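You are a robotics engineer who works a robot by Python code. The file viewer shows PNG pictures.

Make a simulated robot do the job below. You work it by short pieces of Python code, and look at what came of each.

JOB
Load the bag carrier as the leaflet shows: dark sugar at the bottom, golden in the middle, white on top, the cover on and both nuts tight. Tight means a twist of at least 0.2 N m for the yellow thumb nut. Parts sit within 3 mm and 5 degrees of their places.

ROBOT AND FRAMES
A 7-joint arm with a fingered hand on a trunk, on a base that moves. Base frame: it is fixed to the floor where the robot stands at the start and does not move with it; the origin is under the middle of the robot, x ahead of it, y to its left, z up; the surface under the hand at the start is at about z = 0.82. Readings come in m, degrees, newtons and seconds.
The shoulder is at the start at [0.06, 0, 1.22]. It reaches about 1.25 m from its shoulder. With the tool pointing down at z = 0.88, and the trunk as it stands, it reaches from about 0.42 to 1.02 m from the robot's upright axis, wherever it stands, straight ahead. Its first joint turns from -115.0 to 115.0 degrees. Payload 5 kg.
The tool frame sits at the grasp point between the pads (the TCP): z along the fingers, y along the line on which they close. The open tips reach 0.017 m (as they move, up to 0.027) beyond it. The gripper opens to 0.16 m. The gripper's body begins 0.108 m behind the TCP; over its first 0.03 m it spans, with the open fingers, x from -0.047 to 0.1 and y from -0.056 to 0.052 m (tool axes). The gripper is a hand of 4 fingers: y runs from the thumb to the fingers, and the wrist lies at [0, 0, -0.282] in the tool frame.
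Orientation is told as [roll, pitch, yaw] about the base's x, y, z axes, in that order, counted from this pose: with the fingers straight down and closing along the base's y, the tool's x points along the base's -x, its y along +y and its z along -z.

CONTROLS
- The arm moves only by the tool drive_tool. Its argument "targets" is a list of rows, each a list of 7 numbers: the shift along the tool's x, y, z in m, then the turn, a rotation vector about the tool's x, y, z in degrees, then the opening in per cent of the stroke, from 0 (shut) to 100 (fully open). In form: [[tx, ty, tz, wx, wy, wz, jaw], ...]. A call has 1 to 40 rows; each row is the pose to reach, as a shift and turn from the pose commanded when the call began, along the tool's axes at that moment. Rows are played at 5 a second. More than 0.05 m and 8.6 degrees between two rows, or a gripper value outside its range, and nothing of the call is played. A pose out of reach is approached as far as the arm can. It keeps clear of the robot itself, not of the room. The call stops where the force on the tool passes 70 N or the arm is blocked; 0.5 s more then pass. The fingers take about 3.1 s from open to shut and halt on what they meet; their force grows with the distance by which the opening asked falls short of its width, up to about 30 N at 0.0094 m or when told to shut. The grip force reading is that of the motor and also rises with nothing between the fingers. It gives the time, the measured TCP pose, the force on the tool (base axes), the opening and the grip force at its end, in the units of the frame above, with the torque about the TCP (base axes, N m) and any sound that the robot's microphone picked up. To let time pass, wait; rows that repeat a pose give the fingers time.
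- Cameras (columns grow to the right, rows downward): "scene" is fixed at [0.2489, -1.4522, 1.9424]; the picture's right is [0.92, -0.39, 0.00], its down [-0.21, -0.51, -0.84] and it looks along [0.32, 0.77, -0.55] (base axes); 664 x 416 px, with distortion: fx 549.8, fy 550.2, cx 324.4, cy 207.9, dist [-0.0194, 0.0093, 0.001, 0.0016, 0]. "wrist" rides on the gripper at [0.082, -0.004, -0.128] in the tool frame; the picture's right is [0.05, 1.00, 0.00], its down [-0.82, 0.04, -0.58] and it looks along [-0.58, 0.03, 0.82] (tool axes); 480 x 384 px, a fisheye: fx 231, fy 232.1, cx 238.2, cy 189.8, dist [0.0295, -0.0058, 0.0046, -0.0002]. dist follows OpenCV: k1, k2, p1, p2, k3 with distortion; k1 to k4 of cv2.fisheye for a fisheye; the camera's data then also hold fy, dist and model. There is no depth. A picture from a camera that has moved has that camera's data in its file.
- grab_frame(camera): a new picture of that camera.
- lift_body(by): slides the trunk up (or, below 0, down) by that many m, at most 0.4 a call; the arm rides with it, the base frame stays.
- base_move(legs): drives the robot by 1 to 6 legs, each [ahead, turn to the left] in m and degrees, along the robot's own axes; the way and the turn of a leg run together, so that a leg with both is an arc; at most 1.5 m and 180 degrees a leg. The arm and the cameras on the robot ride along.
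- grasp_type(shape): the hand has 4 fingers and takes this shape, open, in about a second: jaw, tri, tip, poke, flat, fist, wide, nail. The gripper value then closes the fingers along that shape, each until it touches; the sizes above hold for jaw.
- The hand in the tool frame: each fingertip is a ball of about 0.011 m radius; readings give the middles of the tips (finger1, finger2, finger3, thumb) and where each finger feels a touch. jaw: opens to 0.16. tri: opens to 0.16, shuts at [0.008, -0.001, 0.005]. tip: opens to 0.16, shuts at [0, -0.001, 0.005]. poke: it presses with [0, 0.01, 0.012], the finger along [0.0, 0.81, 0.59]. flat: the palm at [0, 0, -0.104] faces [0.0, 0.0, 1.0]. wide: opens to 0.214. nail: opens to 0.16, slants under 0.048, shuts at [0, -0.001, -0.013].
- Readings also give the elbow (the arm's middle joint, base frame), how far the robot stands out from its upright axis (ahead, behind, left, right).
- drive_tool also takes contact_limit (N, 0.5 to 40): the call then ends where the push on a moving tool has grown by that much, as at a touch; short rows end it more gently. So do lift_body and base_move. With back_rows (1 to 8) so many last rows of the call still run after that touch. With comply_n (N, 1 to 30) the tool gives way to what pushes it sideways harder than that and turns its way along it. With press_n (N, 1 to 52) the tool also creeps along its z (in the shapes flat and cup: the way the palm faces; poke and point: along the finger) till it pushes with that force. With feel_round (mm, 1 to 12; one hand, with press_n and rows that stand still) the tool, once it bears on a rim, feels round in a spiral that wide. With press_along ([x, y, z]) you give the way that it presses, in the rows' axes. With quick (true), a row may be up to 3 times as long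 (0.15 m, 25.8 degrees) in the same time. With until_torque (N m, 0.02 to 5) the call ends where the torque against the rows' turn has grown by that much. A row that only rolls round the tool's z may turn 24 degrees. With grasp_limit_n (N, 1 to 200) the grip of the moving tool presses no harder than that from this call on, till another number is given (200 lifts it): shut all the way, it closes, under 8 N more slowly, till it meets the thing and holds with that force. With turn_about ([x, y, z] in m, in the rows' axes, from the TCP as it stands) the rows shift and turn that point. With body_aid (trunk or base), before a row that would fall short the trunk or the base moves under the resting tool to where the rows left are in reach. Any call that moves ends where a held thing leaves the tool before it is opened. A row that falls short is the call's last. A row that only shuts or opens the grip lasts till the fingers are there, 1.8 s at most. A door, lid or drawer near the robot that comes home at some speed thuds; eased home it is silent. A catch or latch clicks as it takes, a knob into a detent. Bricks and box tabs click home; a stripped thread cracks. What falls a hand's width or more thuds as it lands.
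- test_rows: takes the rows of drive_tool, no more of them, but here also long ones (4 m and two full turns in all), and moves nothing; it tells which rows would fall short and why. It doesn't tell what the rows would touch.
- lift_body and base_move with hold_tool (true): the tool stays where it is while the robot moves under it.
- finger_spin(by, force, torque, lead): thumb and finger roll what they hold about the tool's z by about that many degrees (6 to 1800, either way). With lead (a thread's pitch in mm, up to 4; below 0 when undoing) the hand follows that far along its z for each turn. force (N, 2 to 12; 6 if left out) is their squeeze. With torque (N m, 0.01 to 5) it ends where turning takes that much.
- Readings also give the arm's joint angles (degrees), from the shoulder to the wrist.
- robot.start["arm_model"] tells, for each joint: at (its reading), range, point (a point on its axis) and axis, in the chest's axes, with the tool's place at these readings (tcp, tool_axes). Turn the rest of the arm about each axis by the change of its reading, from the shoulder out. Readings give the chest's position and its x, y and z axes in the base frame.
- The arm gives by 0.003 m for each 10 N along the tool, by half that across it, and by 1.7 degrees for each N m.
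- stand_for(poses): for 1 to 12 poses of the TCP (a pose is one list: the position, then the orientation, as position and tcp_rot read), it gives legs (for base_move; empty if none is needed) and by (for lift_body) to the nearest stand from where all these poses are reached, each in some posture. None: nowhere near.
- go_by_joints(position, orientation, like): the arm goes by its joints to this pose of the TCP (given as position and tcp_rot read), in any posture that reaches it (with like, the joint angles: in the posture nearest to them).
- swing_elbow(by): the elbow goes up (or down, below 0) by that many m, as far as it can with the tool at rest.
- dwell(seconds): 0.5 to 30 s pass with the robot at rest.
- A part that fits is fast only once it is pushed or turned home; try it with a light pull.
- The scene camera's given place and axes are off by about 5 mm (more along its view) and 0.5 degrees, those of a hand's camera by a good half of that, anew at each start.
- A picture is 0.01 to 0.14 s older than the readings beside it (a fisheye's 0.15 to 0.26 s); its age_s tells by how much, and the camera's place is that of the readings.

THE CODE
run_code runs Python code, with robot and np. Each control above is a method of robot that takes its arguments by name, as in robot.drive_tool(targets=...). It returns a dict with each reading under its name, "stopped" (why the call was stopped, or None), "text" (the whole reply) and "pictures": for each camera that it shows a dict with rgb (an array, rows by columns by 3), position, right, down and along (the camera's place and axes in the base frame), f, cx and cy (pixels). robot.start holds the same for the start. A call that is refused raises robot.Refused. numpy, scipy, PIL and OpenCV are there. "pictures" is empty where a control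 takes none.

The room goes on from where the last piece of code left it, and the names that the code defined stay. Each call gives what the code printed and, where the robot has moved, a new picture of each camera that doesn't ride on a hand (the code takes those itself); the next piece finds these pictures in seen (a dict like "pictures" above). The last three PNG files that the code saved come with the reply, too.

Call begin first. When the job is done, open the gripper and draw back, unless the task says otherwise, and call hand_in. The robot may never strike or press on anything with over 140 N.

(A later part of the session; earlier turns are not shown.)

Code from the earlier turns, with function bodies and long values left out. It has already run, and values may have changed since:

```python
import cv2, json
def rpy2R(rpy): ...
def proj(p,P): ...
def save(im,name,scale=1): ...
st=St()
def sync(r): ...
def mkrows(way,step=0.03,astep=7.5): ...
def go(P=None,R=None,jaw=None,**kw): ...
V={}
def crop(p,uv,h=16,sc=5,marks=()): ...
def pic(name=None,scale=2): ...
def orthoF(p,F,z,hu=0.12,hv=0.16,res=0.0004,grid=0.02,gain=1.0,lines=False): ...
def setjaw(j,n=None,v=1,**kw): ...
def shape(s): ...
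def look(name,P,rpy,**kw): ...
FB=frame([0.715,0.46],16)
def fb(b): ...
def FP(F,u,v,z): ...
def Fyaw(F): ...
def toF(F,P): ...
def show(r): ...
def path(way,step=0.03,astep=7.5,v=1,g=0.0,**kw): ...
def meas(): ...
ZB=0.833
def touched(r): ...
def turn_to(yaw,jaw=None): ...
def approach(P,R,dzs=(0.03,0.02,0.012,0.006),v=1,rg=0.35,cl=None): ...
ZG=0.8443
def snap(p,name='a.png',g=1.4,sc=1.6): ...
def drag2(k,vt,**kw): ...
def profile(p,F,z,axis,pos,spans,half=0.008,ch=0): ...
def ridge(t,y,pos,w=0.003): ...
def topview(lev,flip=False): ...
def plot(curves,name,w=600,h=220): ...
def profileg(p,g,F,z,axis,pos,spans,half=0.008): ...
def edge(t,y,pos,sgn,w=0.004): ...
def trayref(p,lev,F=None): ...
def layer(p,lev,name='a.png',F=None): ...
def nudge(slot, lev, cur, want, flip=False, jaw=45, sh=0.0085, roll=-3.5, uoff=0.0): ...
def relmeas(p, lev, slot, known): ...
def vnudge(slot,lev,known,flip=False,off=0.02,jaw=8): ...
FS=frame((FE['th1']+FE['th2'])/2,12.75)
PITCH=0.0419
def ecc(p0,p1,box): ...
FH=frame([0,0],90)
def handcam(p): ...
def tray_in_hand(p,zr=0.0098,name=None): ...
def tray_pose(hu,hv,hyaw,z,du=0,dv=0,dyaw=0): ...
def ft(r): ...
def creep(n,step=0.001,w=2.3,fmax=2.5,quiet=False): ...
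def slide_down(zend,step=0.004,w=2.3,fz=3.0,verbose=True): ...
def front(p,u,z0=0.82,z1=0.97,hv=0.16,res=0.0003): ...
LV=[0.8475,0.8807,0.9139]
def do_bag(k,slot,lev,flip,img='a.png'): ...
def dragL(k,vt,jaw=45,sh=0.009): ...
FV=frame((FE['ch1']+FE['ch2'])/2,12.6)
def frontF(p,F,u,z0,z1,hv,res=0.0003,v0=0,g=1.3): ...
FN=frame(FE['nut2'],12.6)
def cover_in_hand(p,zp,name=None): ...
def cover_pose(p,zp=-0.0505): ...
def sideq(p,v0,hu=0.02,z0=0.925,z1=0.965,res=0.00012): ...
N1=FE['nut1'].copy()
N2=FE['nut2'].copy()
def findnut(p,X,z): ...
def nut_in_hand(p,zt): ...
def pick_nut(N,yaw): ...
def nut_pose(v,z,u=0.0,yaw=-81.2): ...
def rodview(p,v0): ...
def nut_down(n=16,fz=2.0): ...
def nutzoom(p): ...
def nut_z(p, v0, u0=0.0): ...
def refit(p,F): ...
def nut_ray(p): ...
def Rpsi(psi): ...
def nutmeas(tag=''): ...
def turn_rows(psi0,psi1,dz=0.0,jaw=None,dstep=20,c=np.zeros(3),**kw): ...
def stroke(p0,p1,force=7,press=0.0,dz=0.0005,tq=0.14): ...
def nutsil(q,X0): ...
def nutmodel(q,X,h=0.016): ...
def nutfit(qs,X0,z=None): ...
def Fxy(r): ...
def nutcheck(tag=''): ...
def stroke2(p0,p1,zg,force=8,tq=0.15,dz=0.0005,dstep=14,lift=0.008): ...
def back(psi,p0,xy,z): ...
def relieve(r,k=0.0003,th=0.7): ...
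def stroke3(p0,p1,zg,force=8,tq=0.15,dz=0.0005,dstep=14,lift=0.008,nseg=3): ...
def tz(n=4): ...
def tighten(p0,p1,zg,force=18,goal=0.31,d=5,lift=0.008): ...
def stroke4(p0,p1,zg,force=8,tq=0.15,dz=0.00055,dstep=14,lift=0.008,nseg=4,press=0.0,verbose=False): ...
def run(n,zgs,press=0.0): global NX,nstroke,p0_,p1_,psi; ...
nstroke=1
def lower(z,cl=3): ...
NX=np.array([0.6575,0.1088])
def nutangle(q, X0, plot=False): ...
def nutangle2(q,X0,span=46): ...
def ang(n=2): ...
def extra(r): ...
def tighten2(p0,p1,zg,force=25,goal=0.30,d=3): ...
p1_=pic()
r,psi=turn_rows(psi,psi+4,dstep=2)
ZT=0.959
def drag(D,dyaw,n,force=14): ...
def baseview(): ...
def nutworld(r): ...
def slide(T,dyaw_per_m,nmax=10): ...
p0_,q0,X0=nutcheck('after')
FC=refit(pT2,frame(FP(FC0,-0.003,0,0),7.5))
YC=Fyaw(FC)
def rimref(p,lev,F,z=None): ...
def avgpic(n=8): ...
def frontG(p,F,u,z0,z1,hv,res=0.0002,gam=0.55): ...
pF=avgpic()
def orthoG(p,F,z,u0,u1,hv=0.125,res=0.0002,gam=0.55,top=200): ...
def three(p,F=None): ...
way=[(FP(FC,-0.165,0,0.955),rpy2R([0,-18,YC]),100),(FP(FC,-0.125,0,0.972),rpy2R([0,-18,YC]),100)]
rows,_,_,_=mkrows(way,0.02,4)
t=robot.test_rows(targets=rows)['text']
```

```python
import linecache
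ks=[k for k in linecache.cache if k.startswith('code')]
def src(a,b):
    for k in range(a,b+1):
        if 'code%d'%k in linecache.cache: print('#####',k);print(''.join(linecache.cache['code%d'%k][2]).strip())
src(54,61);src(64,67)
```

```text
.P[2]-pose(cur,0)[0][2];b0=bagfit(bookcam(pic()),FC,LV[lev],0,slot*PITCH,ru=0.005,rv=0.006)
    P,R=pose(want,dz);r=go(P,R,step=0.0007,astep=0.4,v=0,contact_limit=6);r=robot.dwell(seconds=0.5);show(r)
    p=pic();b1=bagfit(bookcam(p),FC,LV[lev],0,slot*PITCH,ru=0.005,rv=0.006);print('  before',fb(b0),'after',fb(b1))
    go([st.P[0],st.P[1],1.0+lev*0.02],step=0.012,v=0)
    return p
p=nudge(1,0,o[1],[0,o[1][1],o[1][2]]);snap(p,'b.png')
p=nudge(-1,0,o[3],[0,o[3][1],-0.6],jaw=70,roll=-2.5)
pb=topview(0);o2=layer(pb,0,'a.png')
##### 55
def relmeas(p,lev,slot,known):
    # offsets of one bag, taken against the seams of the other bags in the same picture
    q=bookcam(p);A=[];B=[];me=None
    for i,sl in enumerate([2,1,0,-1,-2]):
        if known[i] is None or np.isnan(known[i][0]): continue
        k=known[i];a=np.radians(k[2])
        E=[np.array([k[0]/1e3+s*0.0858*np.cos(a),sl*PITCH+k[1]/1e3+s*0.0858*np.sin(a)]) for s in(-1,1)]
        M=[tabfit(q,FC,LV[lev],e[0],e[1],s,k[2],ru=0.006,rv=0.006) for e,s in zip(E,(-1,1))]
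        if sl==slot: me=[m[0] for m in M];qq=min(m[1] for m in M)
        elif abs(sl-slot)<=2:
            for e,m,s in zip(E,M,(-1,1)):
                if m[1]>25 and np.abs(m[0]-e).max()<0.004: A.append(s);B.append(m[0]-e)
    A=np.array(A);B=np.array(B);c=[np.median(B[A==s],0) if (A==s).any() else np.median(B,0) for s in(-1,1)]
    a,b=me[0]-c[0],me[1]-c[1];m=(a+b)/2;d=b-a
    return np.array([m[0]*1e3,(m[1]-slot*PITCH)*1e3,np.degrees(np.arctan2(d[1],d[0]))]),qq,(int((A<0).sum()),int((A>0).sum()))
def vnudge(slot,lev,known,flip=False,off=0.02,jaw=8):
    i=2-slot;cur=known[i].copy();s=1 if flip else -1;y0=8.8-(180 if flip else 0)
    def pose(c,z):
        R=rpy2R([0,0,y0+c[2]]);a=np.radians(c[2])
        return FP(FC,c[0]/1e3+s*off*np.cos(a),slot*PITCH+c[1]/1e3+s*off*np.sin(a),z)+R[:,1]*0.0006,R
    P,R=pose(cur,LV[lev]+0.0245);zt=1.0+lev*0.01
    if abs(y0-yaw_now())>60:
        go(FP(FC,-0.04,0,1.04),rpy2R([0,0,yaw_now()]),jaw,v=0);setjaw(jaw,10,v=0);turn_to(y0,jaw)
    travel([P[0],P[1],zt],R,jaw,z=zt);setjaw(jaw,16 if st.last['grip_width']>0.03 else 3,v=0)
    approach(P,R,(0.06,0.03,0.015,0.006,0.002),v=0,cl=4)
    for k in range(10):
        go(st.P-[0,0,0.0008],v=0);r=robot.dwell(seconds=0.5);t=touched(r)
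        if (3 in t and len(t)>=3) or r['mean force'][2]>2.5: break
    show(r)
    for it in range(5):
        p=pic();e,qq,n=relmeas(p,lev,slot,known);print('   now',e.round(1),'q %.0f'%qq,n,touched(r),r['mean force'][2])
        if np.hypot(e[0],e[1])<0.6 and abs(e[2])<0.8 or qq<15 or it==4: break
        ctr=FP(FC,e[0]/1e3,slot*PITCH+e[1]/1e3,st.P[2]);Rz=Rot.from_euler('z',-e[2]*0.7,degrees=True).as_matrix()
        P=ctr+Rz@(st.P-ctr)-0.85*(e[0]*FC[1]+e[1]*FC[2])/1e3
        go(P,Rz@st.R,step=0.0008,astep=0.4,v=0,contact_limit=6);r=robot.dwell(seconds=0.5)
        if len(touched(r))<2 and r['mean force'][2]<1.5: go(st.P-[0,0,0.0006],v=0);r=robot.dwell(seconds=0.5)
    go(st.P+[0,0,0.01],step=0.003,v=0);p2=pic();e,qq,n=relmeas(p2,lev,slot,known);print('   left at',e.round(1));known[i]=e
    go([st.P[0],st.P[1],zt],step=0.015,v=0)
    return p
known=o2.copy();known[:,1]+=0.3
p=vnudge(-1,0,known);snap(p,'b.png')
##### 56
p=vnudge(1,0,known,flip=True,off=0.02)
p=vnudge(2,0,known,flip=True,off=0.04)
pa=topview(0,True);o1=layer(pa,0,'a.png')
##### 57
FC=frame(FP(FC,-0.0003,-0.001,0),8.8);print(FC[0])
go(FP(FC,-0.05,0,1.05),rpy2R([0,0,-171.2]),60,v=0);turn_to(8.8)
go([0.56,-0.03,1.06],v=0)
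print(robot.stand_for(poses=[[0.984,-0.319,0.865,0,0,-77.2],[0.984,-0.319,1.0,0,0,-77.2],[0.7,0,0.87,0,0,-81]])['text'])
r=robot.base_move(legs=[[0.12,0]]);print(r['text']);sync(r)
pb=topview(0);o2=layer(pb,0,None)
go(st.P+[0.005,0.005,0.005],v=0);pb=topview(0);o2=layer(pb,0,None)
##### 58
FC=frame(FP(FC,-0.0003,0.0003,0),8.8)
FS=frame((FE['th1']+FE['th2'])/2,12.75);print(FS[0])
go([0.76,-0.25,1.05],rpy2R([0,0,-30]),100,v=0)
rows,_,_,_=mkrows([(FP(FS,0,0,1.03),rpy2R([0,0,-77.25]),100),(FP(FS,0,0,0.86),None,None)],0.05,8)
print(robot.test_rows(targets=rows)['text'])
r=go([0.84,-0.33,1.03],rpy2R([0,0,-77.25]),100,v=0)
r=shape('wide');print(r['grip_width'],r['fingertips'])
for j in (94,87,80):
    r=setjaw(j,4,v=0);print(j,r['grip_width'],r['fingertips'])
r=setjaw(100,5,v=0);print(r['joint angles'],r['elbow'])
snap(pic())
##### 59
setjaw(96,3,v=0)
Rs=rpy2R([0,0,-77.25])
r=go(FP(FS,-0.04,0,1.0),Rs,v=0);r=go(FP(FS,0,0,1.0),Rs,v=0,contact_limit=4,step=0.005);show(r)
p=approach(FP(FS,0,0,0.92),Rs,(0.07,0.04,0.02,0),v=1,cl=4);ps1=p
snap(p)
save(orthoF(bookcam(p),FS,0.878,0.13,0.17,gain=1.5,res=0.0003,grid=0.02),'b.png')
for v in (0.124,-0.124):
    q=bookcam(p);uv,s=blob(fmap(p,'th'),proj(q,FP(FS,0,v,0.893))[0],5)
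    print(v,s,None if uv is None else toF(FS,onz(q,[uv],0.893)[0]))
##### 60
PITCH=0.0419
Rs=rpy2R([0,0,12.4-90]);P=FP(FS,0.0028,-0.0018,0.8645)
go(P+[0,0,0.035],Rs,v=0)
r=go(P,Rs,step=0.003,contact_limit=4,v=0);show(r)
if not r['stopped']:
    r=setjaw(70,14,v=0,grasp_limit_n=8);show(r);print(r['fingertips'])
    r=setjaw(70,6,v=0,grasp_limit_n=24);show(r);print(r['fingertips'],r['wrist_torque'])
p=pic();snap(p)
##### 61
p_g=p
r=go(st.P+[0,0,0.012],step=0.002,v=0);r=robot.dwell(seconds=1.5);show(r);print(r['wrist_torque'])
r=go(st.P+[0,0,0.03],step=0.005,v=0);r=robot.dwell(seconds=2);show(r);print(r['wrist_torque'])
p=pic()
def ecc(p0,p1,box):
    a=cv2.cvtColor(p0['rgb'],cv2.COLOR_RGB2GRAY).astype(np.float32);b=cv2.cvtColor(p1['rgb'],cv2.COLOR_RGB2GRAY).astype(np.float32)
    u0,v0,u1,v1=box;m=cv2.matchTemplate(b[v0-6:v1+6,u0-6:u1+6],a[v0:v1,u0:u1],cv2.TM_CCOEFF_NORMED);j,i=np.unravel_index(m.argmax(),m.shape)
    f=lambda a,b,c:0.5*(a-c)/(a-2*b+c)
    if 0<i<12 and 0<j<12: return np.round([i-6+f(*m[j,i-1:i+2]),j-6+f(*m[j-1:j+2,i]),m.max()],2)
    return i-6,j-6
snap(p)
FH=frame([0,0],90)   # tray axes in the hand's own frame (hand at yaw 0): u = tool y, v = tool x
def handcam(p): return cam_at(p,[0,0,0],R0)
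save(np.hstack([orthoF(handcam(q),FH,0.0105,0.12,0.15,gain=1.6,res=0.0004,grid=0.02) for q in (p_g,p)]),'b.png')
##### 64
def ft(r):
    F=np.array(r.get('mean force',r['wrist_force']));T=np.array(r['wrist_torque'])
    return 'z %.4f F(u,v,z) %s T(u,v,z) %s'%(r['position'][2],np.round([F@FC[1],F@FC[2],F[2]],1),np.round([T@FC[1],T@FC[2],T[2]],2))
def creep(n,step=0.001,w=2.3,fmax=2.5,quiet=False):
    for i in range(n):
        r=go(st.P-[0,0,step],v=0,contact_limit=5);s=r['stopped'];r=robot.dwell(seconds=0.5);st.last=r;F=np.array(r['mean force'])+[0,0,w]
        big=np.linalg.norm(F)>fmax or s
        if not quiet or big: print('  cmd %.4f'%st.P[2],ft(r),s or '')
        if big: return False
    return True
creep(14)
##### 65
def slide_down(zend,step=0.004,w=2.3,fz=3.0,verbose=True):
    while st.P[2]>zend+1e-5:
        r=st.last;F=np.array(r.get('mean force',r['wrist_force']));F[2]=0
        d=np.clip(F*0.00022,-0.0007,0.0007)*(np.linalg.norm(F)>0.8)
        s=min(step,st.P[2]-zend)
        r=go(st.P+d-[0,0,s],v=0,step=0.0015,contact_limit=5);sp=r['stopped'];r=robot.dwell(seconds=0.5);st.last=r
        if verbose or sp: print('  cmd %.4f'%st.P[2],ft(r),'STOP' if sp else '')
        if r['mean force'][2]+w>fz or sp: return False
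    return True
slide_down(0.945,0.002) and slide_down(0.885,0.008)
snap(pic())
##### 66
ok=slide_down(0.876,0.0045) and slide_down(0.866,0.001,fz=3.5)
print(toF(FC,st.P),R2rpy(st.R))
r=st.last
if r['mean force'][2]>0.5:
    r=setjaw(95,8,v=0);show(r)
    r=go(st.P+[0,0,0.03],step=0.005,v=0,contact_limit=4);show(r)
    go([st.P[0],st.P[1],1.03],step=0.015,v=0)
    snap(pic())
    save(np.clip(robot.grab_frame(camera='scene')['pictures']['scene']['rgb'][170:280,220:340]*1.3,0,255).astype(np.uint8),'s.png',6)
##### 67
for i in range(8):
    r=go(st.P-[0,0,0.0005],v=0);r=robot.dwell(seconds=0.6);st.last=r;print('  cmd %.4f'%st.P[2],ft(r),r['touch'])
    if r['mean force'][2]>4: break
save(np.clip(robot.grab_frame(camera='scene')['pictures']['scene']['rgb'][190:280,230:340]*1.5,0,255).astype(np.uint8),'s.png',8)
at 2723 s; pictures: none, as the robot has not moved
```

```python
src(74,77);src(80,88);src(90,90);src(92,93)
print(FS,Fyaw(FS),FV,Fyaw(FV),FN,N1,N2,FB,Fyaw(FB),ZB,ZG,FH)
```

```text
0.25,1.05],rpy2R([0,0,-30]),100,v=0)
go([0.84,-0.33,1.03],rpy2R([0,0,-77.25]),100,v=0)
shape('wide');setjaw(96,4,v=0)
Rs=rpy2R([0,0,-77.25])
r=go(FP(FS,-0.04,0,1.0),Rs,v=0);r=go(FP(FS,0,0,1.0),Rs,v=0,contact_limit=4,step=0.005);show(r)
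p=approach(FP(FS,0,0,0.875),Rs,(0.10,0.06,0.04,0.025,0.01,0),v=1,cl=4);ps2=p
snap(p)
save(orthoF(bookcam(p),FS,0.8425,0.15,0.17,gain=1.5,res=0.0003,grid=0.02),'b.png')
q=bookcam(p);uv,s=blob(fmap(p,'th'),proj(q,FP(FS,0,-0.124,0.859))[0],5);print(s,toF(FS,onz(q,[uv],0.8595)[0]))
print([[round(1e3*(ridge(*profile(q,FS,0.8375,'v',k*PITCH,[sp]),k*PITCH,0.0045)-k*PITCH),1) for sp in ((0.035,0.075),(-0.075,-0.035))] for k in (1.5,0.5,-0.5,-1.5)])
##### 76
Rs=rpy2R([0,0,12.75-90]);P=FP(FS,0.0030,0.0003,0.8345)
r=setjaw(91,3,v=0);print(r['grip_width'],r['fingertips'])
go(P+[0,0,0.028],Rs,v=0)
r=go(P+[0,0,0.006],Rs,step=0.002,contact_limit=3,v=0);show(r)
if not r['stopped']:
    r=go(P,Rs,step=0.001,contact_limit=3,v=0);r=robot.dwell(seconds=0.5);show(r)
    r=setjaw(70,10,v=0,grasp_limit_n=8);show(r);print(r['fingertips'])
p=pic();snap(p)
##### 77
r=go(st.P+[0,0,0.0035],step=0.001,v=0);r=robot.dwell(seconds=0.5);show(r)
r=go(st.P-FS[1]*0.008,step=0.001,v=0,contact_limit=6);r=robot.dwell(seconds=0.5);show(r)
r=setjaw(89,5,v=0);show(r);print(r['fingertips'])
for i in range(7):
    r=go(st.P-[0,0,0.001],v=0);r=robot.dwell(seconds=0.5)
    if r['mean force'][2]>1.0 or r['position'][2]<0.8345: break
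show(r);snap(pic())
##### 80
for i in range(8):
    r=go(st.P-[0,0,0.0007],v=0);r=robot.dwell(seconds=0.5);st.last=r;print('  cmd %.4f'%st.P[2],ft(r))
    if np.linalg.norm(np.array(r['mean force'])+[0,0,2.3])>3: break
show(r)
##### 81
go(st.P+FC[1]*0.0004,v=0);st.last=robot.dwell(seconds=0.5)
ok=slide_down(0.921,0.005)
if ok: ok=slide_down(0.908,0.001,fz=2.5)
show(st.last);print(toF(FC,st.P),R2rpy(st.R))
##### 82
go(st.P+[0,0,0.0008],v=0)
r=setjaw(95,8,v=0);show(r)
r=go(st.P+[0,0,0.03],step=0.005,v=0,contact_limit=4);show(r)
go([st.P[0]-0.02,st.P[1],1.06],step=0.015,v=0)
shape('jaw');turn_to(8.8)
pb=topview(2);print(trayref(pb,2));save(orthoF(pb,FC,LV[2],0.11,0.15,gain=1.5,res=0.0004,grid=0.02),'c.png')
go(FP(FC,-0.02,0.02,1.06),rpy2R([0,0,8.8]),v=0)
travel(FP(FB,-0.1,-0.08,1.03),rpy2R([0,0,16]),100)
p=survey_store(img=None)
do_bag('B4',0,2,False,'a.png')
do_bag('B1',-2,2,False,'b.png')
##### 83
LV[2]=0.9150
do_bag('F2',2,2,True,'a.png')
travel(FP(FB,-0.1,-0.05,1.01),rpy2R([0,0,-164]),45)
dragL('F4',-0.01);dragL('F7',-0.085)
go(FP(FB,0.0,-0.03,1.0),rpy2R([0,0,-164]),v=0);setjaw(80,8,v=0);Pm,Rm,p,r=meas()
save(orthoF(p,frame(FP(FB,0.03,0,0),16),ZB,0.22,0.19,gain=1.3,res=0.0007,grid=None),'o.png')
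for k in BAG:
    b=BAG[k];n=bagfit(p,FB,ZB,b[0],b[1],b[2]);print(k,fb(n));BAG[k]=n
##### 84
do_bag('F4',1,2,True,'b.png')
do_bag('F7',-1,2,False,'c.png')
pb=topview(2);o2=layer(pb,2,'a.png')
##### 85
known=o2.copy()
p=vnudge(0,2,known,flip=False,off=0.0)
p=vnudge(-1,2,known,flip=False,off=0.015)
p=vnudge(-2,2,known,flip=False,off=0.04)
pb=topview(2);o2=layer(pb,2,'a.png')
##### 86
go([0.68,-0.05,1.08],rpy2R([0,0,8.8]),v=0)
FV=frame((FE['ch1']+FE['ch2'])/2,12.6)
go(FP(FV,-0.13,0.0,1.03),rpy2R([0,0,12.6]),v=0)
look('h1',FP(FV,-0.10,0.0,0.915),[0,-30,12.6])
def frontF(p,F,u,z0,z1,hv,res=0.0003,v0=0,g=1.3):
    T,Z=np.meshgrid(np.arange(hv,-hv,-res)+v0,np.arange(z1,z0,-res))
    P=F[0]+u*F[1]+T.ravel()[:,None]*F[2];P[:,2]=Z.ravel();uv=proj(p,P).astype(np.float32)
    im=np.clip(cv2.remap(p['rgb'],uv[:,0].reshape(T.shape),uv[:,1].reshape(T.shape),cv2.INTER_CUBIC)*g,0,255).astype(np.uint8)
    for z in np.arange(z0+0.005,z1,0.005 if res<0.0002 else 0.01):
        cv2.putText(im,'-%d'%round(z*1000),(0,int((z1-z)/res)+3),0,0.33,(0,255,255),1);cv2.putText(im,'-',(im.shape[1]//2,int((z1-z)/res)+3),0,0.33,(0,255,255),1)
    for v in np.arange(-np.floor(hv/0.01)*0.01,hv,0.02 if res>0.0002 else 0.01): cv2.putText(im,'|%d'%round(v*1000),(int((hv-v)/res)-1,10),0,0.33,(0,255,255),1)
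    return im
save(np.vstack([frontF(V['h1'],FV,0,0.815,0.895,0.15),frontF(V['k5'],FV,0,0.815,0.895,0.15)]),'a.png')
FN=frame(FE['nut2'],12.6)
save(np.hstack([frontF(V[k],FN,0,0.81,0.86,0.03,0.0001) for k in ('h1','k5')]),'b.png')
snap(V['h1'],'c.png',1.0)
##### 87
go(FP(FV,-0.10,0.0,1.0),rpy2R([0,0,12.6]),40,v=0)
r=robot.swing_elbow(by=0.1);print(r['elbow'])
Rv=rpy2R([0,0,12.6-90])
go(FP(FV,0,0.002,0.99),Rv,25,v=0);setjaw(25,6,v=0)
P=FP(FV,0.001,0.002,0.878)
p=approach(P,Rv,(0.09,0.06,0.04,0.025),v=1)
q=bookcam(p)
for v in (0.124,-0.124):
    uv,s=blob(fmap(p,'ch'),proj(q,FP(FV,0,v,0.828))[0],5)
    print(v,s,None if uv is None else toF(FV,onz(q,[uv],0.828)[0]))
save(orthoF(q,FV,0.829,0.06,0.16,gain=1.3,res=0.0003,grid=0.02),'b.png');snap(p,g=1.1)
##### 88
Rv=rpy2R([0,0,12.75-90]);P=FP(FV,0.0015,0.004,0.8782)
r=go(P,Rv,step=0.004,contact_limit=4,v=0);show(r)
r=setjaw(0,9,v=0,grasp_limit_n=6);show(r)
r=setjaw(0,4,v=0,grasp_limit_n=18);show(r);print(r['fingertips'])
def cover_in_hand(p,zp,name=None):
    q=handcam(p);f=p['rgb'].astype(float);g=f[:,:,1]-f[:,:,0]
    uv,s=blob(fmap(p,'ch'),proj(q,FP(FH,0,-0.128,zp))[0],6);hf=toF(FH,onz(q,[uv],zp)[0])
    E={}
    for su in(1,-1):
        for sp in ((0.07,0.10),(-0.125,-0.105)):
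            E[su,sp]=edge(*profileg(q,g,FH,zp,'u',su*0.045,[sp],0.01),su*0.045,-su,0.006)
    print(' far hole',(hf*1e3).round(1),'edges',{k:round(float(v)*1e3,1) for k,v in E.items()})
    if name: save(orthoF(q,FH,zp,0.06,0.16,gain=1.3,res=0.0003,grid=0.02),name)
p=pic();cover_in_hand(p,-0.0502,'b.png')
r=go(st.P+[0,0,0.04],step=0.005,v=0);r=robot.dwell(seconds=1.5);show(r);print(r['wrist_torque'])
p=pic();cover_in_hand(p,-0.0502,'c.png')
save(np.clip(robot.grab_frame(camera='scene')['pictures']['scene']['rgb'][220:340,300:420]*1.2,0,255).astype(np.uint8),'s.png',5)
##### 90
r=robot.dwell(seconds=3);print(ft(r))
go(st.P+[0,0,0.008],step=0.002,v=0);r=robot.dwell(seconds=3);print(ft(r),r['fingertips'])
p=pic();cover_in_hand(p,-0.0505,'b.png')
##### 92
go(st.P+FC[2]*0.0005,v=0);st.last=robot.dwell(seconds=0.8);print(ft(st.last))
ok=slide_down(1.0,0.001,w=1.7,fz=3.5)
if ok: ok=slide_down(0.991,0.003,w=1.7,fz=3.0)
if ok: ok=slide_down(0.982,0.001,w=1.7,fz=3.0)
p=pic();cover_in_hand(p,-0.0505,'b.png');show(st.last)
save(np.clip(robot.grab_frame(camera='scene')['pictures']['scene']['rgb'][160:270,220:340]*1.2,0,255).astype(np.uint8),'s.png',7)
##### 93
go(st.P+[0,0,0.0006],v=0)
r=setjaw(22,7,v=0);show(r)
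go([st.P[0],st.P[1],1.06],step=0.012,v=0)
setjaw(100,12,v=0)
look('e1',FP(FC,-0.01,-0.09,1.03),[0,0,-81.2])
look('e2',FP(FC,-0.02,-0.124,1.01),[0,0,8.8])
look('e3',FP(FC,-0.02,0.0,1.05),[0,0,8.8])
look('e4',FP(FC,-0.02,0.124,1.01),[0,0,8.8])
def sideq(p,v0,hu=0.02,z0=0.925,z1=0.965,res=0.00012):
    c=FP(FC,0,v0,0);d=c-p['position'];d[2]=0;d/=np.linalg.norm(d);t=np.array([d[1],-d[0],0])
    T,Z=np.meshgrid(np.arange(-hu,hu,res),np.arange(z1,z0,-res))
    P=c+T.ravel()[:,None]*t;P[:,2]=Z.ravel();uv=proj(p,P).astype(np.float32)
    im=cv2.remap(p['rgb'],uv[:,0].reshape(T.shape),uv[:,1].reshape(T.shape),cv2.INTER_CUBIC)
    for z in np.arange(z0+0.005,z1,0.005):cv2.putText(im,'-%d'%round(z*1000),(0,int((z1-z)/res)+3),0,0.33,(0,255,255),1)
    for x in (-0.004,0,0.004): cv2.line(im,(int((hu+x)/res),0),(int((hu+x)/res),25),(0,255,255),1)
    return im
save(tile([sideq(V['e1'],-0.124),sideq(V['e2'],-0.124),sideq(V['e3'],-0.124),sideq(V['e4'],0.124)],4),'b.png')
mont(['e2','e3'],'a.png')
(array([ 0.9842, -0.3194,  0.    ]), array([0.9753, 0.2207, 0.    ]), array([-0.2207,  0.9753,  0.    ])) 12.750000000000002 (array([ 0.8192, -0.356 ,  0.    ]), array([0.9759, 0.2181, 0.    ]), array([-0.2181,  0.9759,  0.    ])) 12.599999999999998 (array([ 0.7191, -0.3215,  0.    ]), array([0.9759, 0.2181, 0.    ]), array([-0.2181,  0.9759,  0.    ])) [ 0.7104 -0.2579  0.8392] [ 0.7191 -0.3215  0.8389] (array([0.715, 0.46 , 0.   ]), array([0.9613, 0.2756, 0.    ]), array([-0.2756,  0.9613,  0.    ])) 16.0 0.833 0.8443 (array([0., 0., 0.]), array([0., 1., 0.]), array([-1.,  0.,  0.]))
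at 2723 s; pictures: none, as the robot has not moved
```

```python
way=[(FP(FC,-0.12,0,1.0),rpy2R([0,-5,YC]),100),(FP(FC,-0.08,0,1.045),rpy2R([0,0,YC]),100),(FP(FC,-0.03,0,1.08),rpy2R([0,0,YC]),100)]
rows,_,_,_=mkrows(way,0.02,4);t=robot.test_rows(targets=rows)['text'];print(t)
assert 'fall short' not in t
r=path(way,0.02,4,v=0);print(r['stopped'],r['joint angles'])
r=robot.lift_body(by=-0.27,hold_tool=True);sync(r);print(r['stopped'],r['joint angles'],r['chest position'],r['elbow'])
look('s1',[0.86,-0.33,1.12],[0,15,12.6])
save(orthoF(V['s1'],FS,0.824,0.34,0.26,res=0.001,grid=0.05),'a.png')
go([0.66,-0.05,1.12],rpy2R([0,0,12]),v=0)
look('s2',FP(FB,-0.02,-0.04,1.12),[0,12,16])
save(orthoF(V['s2'],FB,0.824,0.30,0.28,res=0.001,grid=0.05,gain=1.4),'b.png')
```

```text
every row is in reach
fingertips at the last pose, as now bent (base frame): [[0.628, 0.082, 1.074], [0.658, 0.086, 1.074], [0.687, 0.089, 1.074], [0.679, -0.095, 1.076]]
None [-2.8, 46.1, -3.0, 126.3, 14.6, 8.2, -110.9]
None [-15.2, 16.0, -17.0, 126.3, 7.3, 38.8, -104.0] [0.1175, 0.0003, 1.2283] [0.3521, 0.0341, 1.6975]
time_s 2734.3 | position [0.8607, -0.3323, 1.1212] | tcp_rot [-0.1, 15.0, 12.7] | wrist_force [0.2, 0.0, -0.4] | wrist_torque [0.0, 0.02, -0.02] | grip_width 0.159 | finger_force 0.0 | stopped: None
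time_s 2741.5 | position [0.7078, 0.4175, 1.1179] | tcp_rot [-0.2, 11.8, 15.9] | wrist_force [0.1, 0.1, -0.3] | wrist_torque [0.0, 0.0, 0.0] | grip_width 0.159 | finger_force 0.1 | stopped: None
at 2741 s; pictures: scene, a.png, b.png
```

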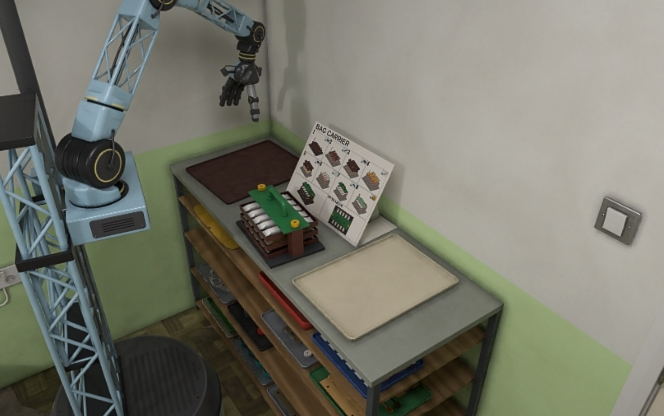

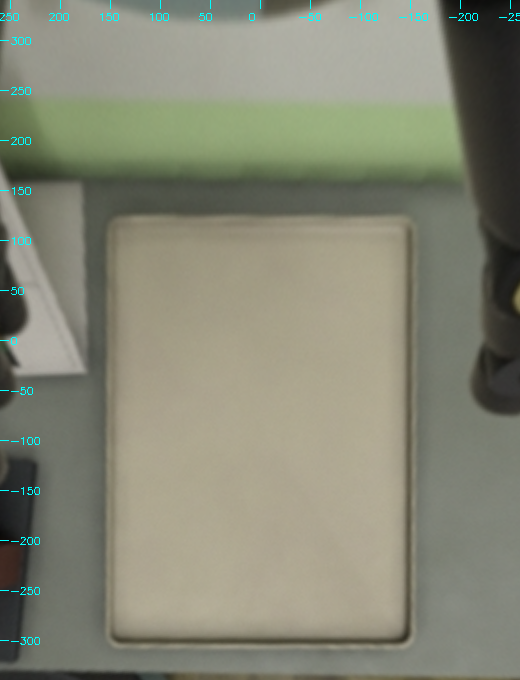

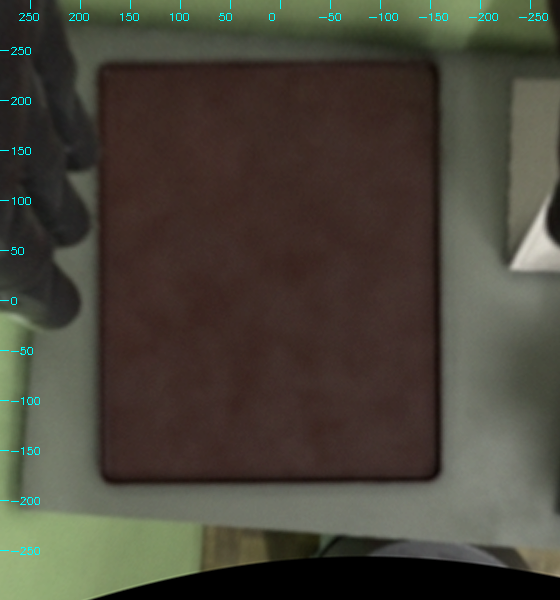

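```python
ZL=0.9622
def lower(z,cl=3):
    r=go([st.P[0],st.P[1],z+0.002],v=0,step=0.003,contact_limit=cl)
    for i in range(4):
        if r['stopped']: print('  LOWER',r['stopped'][:80],ft(r));go(st.P+[0,0,0.002],v=0);return r
        Pm,Rm,p,r=meas();e=Pm[2]-ZL
        if r['mean force'][2]>1.0 or touched(r): print('  touch on lowering',ft(r),r.get('touch'));go(st.P+[0,0,0.001],v=0);return r
        if e<0.0006: break
        r=go(st.P-[0,0,min(e*0.8,0.002)],v=0,step=0.001,contact_limit=cl)
    return r
def unstroke(p0,p1,force=9,nseg=4,dstep=12,tq=0.5,test=False):
    lower(ZL)
    r=setjaw(0,5,v=0,grasp_limit_n=7);r=robot.dwell(seconds=0.5);t=touched(r)
    ok=len(t)>=2 and np.linalg.norm(Fxy(r))<3.5 and 0.017<r['grip_width']<0.03 and abs(r['mean force'][2])<4;psi=p0;P0=st.P.copy();free=False;log=[]
    if not ok: print('  BAD GRIP',ft(r),r['grip_width'],t)
    else:
        if force>7: r=setjaw(0,3,v=0,grasp_limit_n=force);r=robot.dwell(seconds=0.5)
        for pe in np.linspace(p0,p1,nseg+1)[1:]:
            relieve(r,k=0.00025)
            r,psi=turn_rows(psi,pe,dz=-0.00055/nseg*abs(p1-p0)/160,dstep=dstep,until_torque=tq);s=r['stopped']
            r=robot.dwell(seconds=0.5);log.append('%.2f/%.1f/%.1f'%(r['wrist_torque'][2],np.linalg.norm(Fxy(r)),r['mean force'][2]))
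            if s or np.linalg.norm(r['mean force'])>7: print('  stop',s,ft(r));ok=False;break
        print('  T/Fxy/Fz',log,'z',r['position'][2],'w',r['grip_width'])
        if test and ok:
            z0=st.P[2]
            for i in range(8):
                relieve(r);go(st.P+[0,0,0.0007],v=0);r=robot.dwell(seconds=0.6);log.append(r['mean force'][2])
                if r['mean force'][2]<-1.6: break
            else: free=len(touched(r))>=2 and r['grip_width']>0.017
            print('  pull',log[nseg:],r['position'][2],r['grip_width'],'FREE' if free else '')
            if free: return ok,True,psi,st.P-P0
    Pe=st.P.copy();setjaw(23,4,v=0);go([st.P[0],st.P[1],ZL+0.009],v=0,step=0.004)
    return ok,False,psi,Pe-P0
def unrun(n,p0,p1,test=False,**kw):
    global psi,NX,p0_,p1_,nstroke
    free=False
    for i in range(n):
        if abs(psi-p0)>1: back(psi,p0,NX,ZL+0.009)
        psi=p0;p0_,q0,X0=nutcheck('before')
        if np.linalg.norm(X0[:2]-NX)>0.005: print('off');break
        ok,free,psi,d=unstroke(p0,p1,test=test,**kw);nstroke+=1
        if free: p1_=pic();break
        p1_,q1,X1=nutcheck('after');X=nutfit([q0,q1],[NX[0],NX[1],ZT])[0];print(' stroke',nstroke,'fit',X,'NX',NX)
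        if not ok: break
        NX=0.6*(NX+0.5*d[:2])+0.4*X[:2]
    save(np.hstack([crop({'rgb':np.ascontiguousarray(x['rgb'][::-1,::-1])},(243.,212.),70,4) for x in (p0_,p1_)]),'a.png')
    return free
NX=np.array([0.6836,0.1224]);ZT=0.959;nstroke=0
go([0.66,0.2,1.1],rpy2R([0,0,0]),v=0)
shape('tip');setjaw(24,v=0)
go([NX[0],NX[1],1.05],Rpsi(-125),v=0)
p=approach([NX[0],NX[1],0.970],Rpsi(-125),dzs=(0.04,0.02,0.008,0.002),cl=3);psi=-125
print(ang(2))
unrun(1,-125,30,force=22,nseg=8,dstep=7)
```

```text
err [-1.8 -1.9  0. ] [0.06 0.14 0.09]
  err [ 2.5  1.  -0.9] [0.07 0.18 0.08]
  err [0.5 1.4 0. ] [0.05 0.14 0.03]
  err [1.  1.2 0.3] [0.02 0.07 0.09]
nut 12.2 (13.7/11.3 a 0.09/0.14)
  before nut in tool xy [-1.7  0.2] area [0.94] z 0.9722 F(u,v,z) [-0.4 -0.   0.2] T(u,v,z) [-0.02  0.02  0.  ] []
  T/Fxy/Fz ['-0.22/3.3/-0.2', '-0.16/2.9/0.2', '-0.12/3.6/-0.1', '-0.02/0.2/-0.1', '-0.02/0.8/0.1', '-0.02/3.1/-1.6', '-0.04/1.3/-2.0', '-0.03/0.7/-2.1'] z 0.9639 w 0.0216
  after nut in tool xy [-1.2  0.4] area [0.99] z 0.9704 F(u,v,z) [-0.2 -0.1  0. ] T(u,v,z) [-0.01  0.    0.03] []
 stroke 1 fit [0.6835 0.1228 0.9614] NX [0.6836 0.1224]
at 2785 s; pictures: scene, a.png
```

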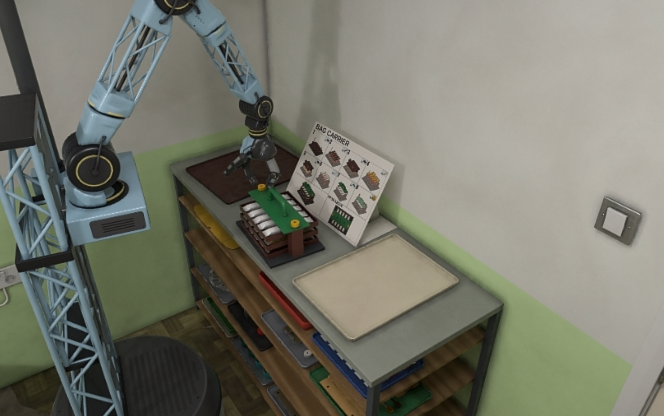

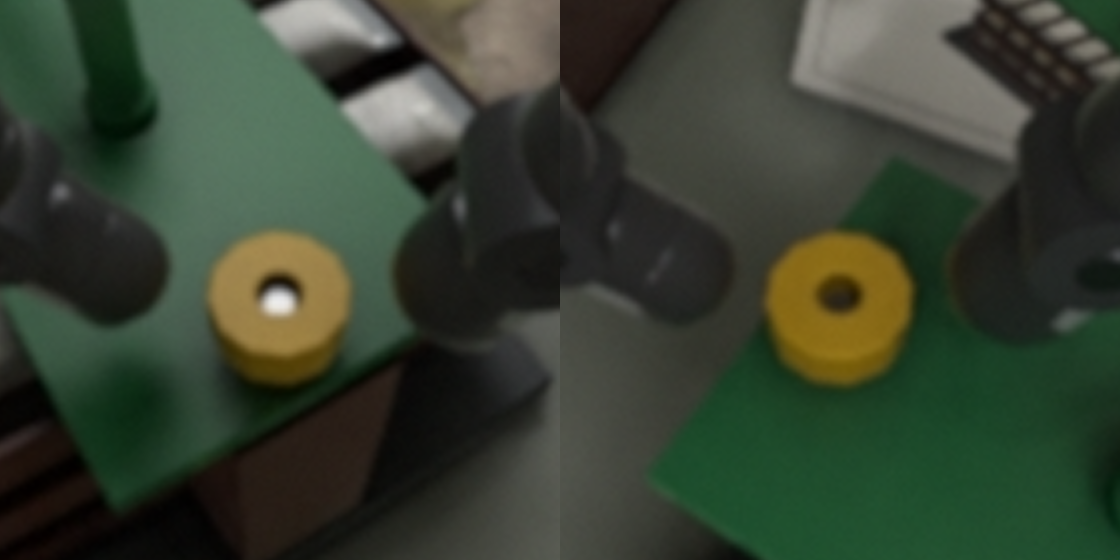

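```python
ZT=0.961;ZL=0.963
unrun(8,-130,30,force=7,nseg=3,dstep=14)
```

```text
before nut in tool xy [ 1.1 -0.1] area [0.91] z 0.9736 F(u,v,z) [ 0.3  0.  -0.1] T(u,v,z) [ 0.04  0.01 -0.01] []
  T/Fxy/Fz ['-0.01/0.9/0.2', '-0.03/0.5/0.6', '-0.03/0.6/0.1'] z 0.9643 w 0.0221
  after nut in tool xy [0.4 1.4] area [0.98] z 0.9729 F(u,v,z) [-0.  -0.1 -0. ] T(u,v,z) [-0.02  0.    0.01] []
 stroke 2 fit [0.6835 0.1234 0.9602] NX [0.6834 0.1226]
  before nut in tool xy [0.6 0.9] area [0.95] z 0.9720 F(u,v,z) [ 0.1 -0.2 -0.4] T(u,v,z) [-0.02 -0.02 -0.01] []
  T/Fxy/Fz ['-0.02/1.3/-0.5', '0.03/0.1/0.1', '-0.01/0.8/0.1'] z 0.9643 w 0.0232
  after nut in tool xy [-0.1  0.3] area [1.0] z 0.9715 F(u,v,z) [ 0.3  0.2 -0.3] T(u,v,z) [-0.01  0.   -0.01] []
 stroke 3 fit [0.6843 0.1227 0.9604] NX [0.6836 0.1229]
  before nut in tool xy [-1.2  0.6] area [0.94] z 0.9724 F(u,v,z) [-0.3 -0.1  0. ] T(u,v,z) [-0.02 -0.01  0.02] []
  T/Fxy/Fz ['-0.01/1.4/-0.7', '-0.04/0.9/-0.1', '-0.01/3.5/-0.6'] z 0.9638 w 0.0232
  after nut in tool xy [-1.2  0.8] area [0.99] z 0.9733 F(u,v,z) [ 0.3 -0.1 -0. ] T(u,v,z) [-0.02 -0.03 -0.05] []
 stroke 4 fit [0.684  0.123  0.9634] NX [0.684  0.1227]
  before nut in tool xy [-1.7  0.2] area [0.95] z 0.9715 F(u,v,z) [0.1 0.1 0.5] T(u,v,z) [0.   0.02 0.01] []
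  T/Fxy/Fz ['-0.01/3.4/0.9', '-0.04/2.4/-0.1', '0.00/4.2/0.1'] z 0.9655 w 0.0213
  after nut in tool xy [-1.7 -1.1] area [1.01] z 0.9723 F(u,v,z) [ 0.4  0.2 -0.3] T(u,v,z) [-0.01  0.02  0.01] []
 stroke 5 fit [0.6839 0.1225 0.9634] NX [0.684  0.1229]
  before nut in tool xy [-1.7  0. ] area [0.95] z 0.9727 F(u,v,z) [0.6 0.2 0.2] T(u,v,z) [-0.01  0.01 -0.01] []
  T/Fxy/Fz ['-0.01/1.7/0.2', '-0.05/0.6/0.2', '-0.03/0.4/0.7'] z 0.9625 w 0.0229
  after nut in tool xy [-1.4  0.9] area [1.0] z 0.9728 F(u,v,z) [ 0.  -0.1 -0. ] T(u,v,z) [-0.02  0.02  0.02] []
 stroke 6 fit [0.6832 0.1228 0.9634] NX [0.6836 0.1228]
  before nut in tool xy [-0.8  0.9] area [0.95] z 0.9734 F(u,v,z) [ 0.2 -0.2 -0.5] T(u,v,z) [-0.04 -0.01 -0.01] []
  T/Fxy/Fz ['-0.02/3.6/0.6', '-0.05/1.2/0.6', '-0.03/3.3/0.9'] z 0.9654 w 0.0231
  after nut in tool xy [-2.3  2.3] area [1.01] z 0.9728 F(u,v,z) [-0.1 -0.1  0.1] T(u,v,z) [ 0.    0.01 -0.01] []
 stroke 7 fit [0.6839 0.1234 0.9638] NX [0.6834 0.1227]
  before nut in tool xy [-0.9  0.9] area [0.96] z 0.9726 F(u,v,z) [ 0.2 -0.3  0.2] T(u,v,z) [0.03 0.02 0.05] []
  T/Fxy/Fz ['-0.02/0.5/-0.2', '-0.05/1.4/0.6', '0.00/1.1/-0.3'] z 0.9646 w 0.0208
  after nut in tool xy [-2.1 -0.1] area [1.03] z 0.9712 F(u,v,z) [ 0.2 -0.4 -0.2] T(u,v,z) [ 0.02 -0.01  0.01] []
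 stroke 8 fit [0.6846 0.1226 0.9633] NX [0.6838 0.1227]
  before nut in tool xy [-0.8  0.2] area [0.97] z 0.9721 F(u,v,z) [-0.1  0.1 -0. ] T(u,v,z) [-0.02  0.03  0.01] []
  T/Fxy/Fz ['-0.01/2.6/-0.6', '-0.02/1.1/-1.7', '-0.05/1.1/0.3'] z 0.9633 w 0.0197
  after nut in tool xy [-1.   0.2] area [1.01] z 0.9736 F(u,v,z) [-0.1 -0.2 -0.1] T(u,v,z) [ 0.03 -0.03  0.  ] []
 stroke 9 fit [0.6838 0.1226 0.9621] NX [0.6841 0.1226]
at 2934 s; pictures: scene, a.png
```

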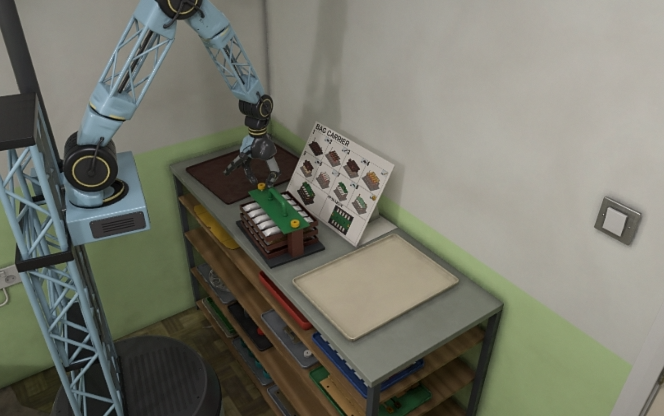

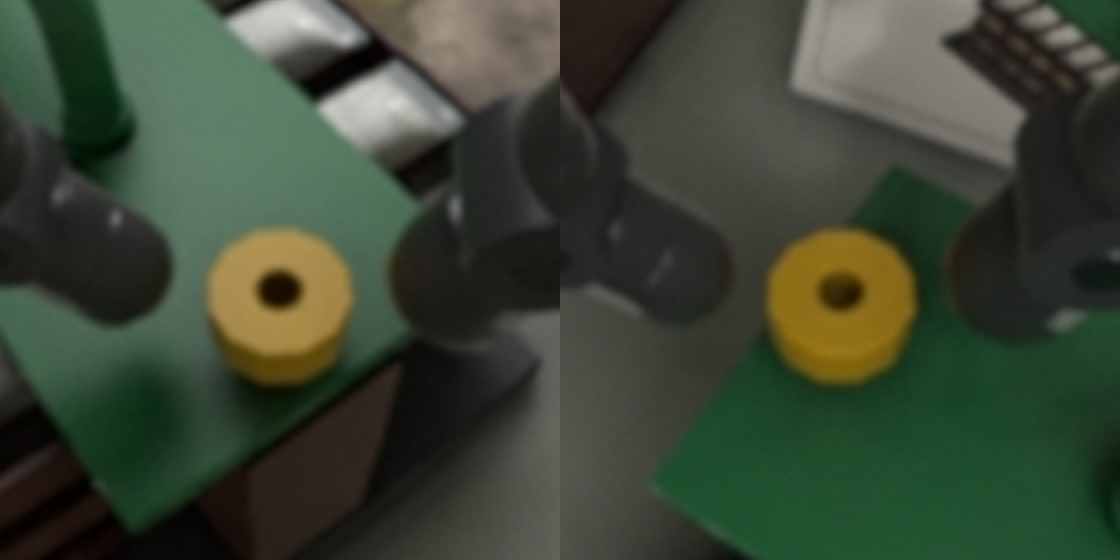

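```python
ZT=0.963;ZL=0.9645
free=unrun(5,-130,30,test=True,force=7,nseg=3,dstep=14);print(free)
if free: print(nut_in_hand(p1_,0.003),st.P)
```

```text
before nut in tool xy [-0.9 -0.6] area [0.96] z 0.9751 F(u,v,z) [-0.2 -0.  -0.2] T(u,v,z) [-0.01 -0.03  0.  ] []
  T/Fxy/Fz ['-0.02/2.8/0.1', '-0.02/1.5/-0.1', '-0.02/0.7/0.6'] z 0.9669 w 0.0226
  pull [-1.03, -2.28] 0.9677 0.0229 
  after nut in tool xy [-0.1 -0.2] area [1.0] z 0.9742 F(u,v,z) [-0.1 -0.2  0.1] T(u,v,z) [-0.02  0.    0.04] []
 stroke 10 fit [0.6832 0.1224 0.9639] NX [0.6837 0.1226]
  before nut in tool xy [-1.7  0.9] area [0.96] z 0.9741 F(u,v,z) [0.3 0.3 0.1] T(u,v,z) [-0.02 -0.03  0.02] []
  T/Fxy/Fz ['0.00/0.5/-0.0', '-0.03/0.6/0.3', '0.03/1.2/0.4'] z 0.9656 w 0.0214
  pull [-0.37, -0.13, -0.28, -0.46, -0.32, -0.03, -0.16, 0.06] 0.9722 0.0205 FREE
True
(array([ 0.0006, -0.0003]), np.float64(32.94538097318175)) [0.6834 0.1231 0.9707]
at 2977 s; pictures: scene, a.png
```

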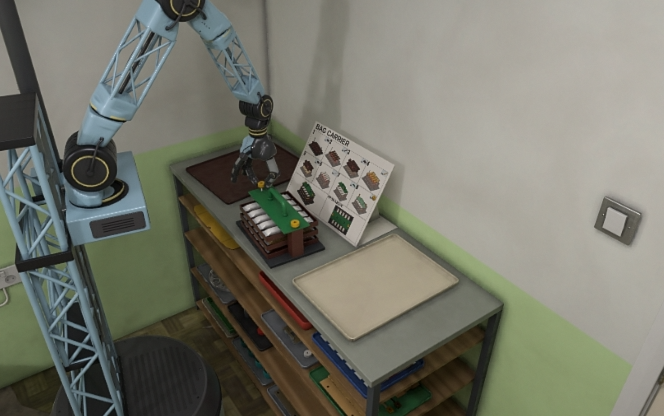

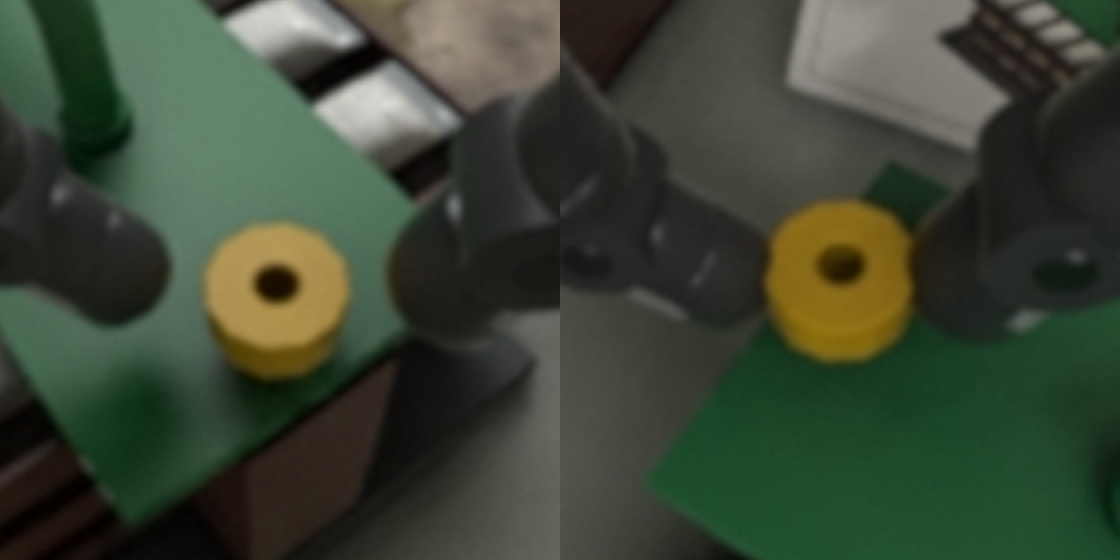

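```python
def park_nut(N):
    go(st.P+[0,0,0.012],v=0,step=0.003);go([st.P[0],st.P[1],1.06],v=0,step=0.015)
    turn_to(-80)
    go([N[0],N[1],1.06],rpy2R([0,0,-80]),v=0,step=0.025);r=robot.dwell(seconds=0.5);print('  carried',r['grip_width'],touched(r))
    p=approach([N[0],N[1],0.849],rpy2R([0,0,-80]),dzs=(0.06,0.025,0.008,0.0),cl=4,v=0)
    for i in range(14):
        go(st.P-[0,0,0.0007],v=0);r=robot.dwell(seconds=0.6)
        if r['mean force'][2]>1.2: break
    show(r);setjaw(23,5,v=0);go(st.P+[0,0,0.02],v=0,step=0.005);Pm,Rm,p,r=meas();X,s=findnut(p,N,0.8395);print('  nut at',X,s)
    go([st.P[0],st.P[1],1.06],v=0);return X,p
NA,p=park_nut(FP(FS,-0.25,-0.06,0.8395));snap(p,'a.png',g=1.0)
```

```text
carried 0.0225 [1, 3]
   [0.7535, -0.4327, 0.8419] w 0.0239 f 7.0 F [1.01, 0.97, 4.78] touch [None, [-0.0005, 0.0137, 0.0093], None, [0.0008, -0.0156, 0.0071]] 
  nut at [ 0.7514 -0.4351  0.8395] 35.25060868032151
at 3017 s; pictures: scene, a.png
```

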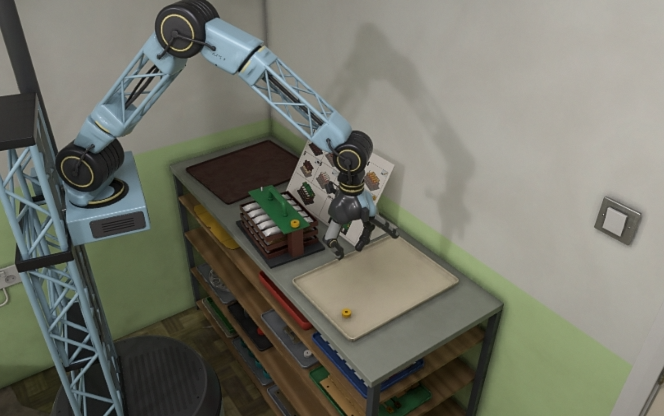

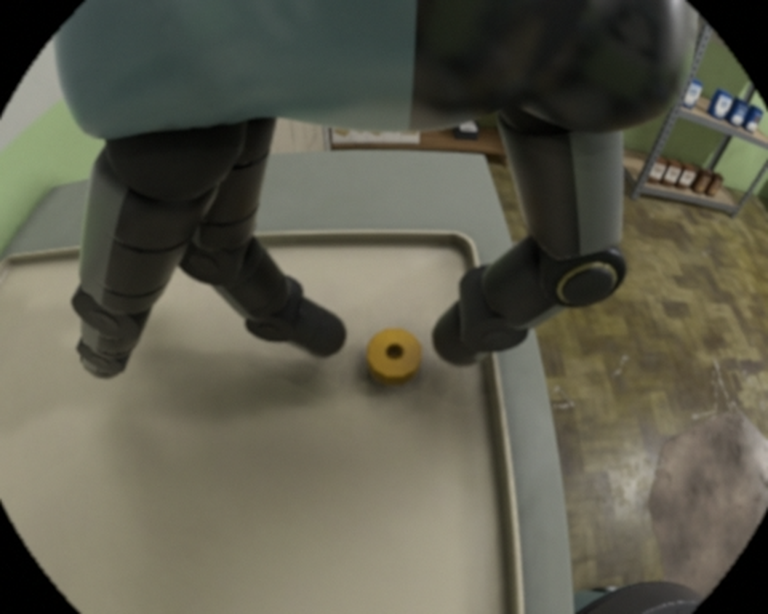

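```python
NLpos=NX.copy();NX=np.array([0.7142,-0.1238]);ZT=0.959;ZL=0.9622;nstroke=0
go([NX[0],NX[1]-0.05,1.06],Rpsi(-130),v=0)
go([NX[0],NX[1],1.05],Rpsi(-215),v=0)
p=approach([NX[0],NX[1],0.970],Rpsi(-215),dzs=(0.04,0.02,0.008,0.002),cl=3);psi=-215
unrun(1,-215,-58,force=22,nseg=8,dstep=7)
ZT=0.961;ZL=0.963
unrun(3,-215,-55,force=7,nseg=3,dstep=14)
```

```text
err [ 2.6  0.9 -0. ] [-0.15  0.08  0.13]
  err [-1.9 -0.8 -0.2] [-0.16  0.08  0.05]
  err [-1.6  0.2  1.2] [-0.18  0.09  0.05]
  err [-0.8 -0.6  0.2] [-0.18  0.11  0.07]
  before nut in tool xy [-0.  -0.4] area [0.96] z 0.9723 F(u,v,z) [-0.2  0.1 -0.2] T(u,v,z) [0.   0.   0.02] []
  T/Fxy/Fz ['-0.24/2.4/0.4', '-0.19/0.5/-0.1', '-0.10/1.0/0.1', '-0.06/1.0/-0.3', '-0.04/2.3/-0.5', '-0.02/2.7/-2.6', '-0.02/1.1/0.3', '-0.02/2.2/-0.1'] z 0.9639 w 0.0218
  after nut in tool xy [-2.2 -0.6] area [0.94] z 0.9722 F(u,v,z) [-0.1  0.2  0.2] T(u,v,z) [ 0.02  0.02 -0.03] []
 stroke 1 fit [ 0.7145 -0.1247  0.9609] NX [ 0.7142 -0.1238]
  before nut in tool xy [1.2 0.5] area [0.93] z 0.9722 F(u,v,z) [ 0.4 -0.1 -0.1] T(u,v,z) [-0.02 -0.01  0.  ] []
  T/Fxy/Fz ['-0.04/2.5/0.5', '-0.01/1.2/-0.2', '0.01/1.5/0.0'] z 0.9621 w 0.024
  after nut in tool xy [ 0.8 -0.4] area [0.92] z 0.9716 F(u,v,z) [ 0.2 -0.  -0.2] T(u,v,z) [-0.01  0.02  0.  ] []
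 stroke 2 fit [ 0.7145 -0.1248  0.9596] NX [ 0.7143 -0.1242]
  before nut in tool xy [0.  0.3] area [0.95] z 0.9715 F(u,v,z) [ 0.2 -0.6  0.1] T(u,v,z) [ 0.02 -0.01  0.02] []
  T/Fxy/Fz ['-0.05/1.0/-0.0', '-0.04/1.3/0.1', '0.00/2.9/0.3'] z 0.9637 w 0.0247
  after nut in tool xy [0.9 0.7] area [0.94] z 0.9736 F(u,v,z) [ 0.1  0.1 -0.1] T(u,v,z) [-0.03  0.01  0.  ] []
 stroke 3 fit [ 0.7145 -0.1239  0.9601] NX [ 0.7145 -0.1245]
  before nut in tool xy [ 1.1 -0.4] area [0.96] z 0.9714 F(u,v,z) [ 0.1 -0.  -0.1] T(u,v,z) [0.   0.01 0.02] []
  T/Fxy/Fz ['-0.02/1.1/-0.3', '-0.02/2.2/0.2', '-0.03/2.4/0.5'] z 0.9625 w 0.0243
  after nut in tool xy [-1.2 -0.1] area [0.95] z 0.9717 F(u,v,z) [0.2 0.  0.1] T(u,v,z) [-0.02  0.03  0.03] []
 stroke 4 fit [ 0.7155 -0.1245  0.961 ] NX [ 0.7145 -0.1241]
at 3109 s; pictures: scene, a.png
```

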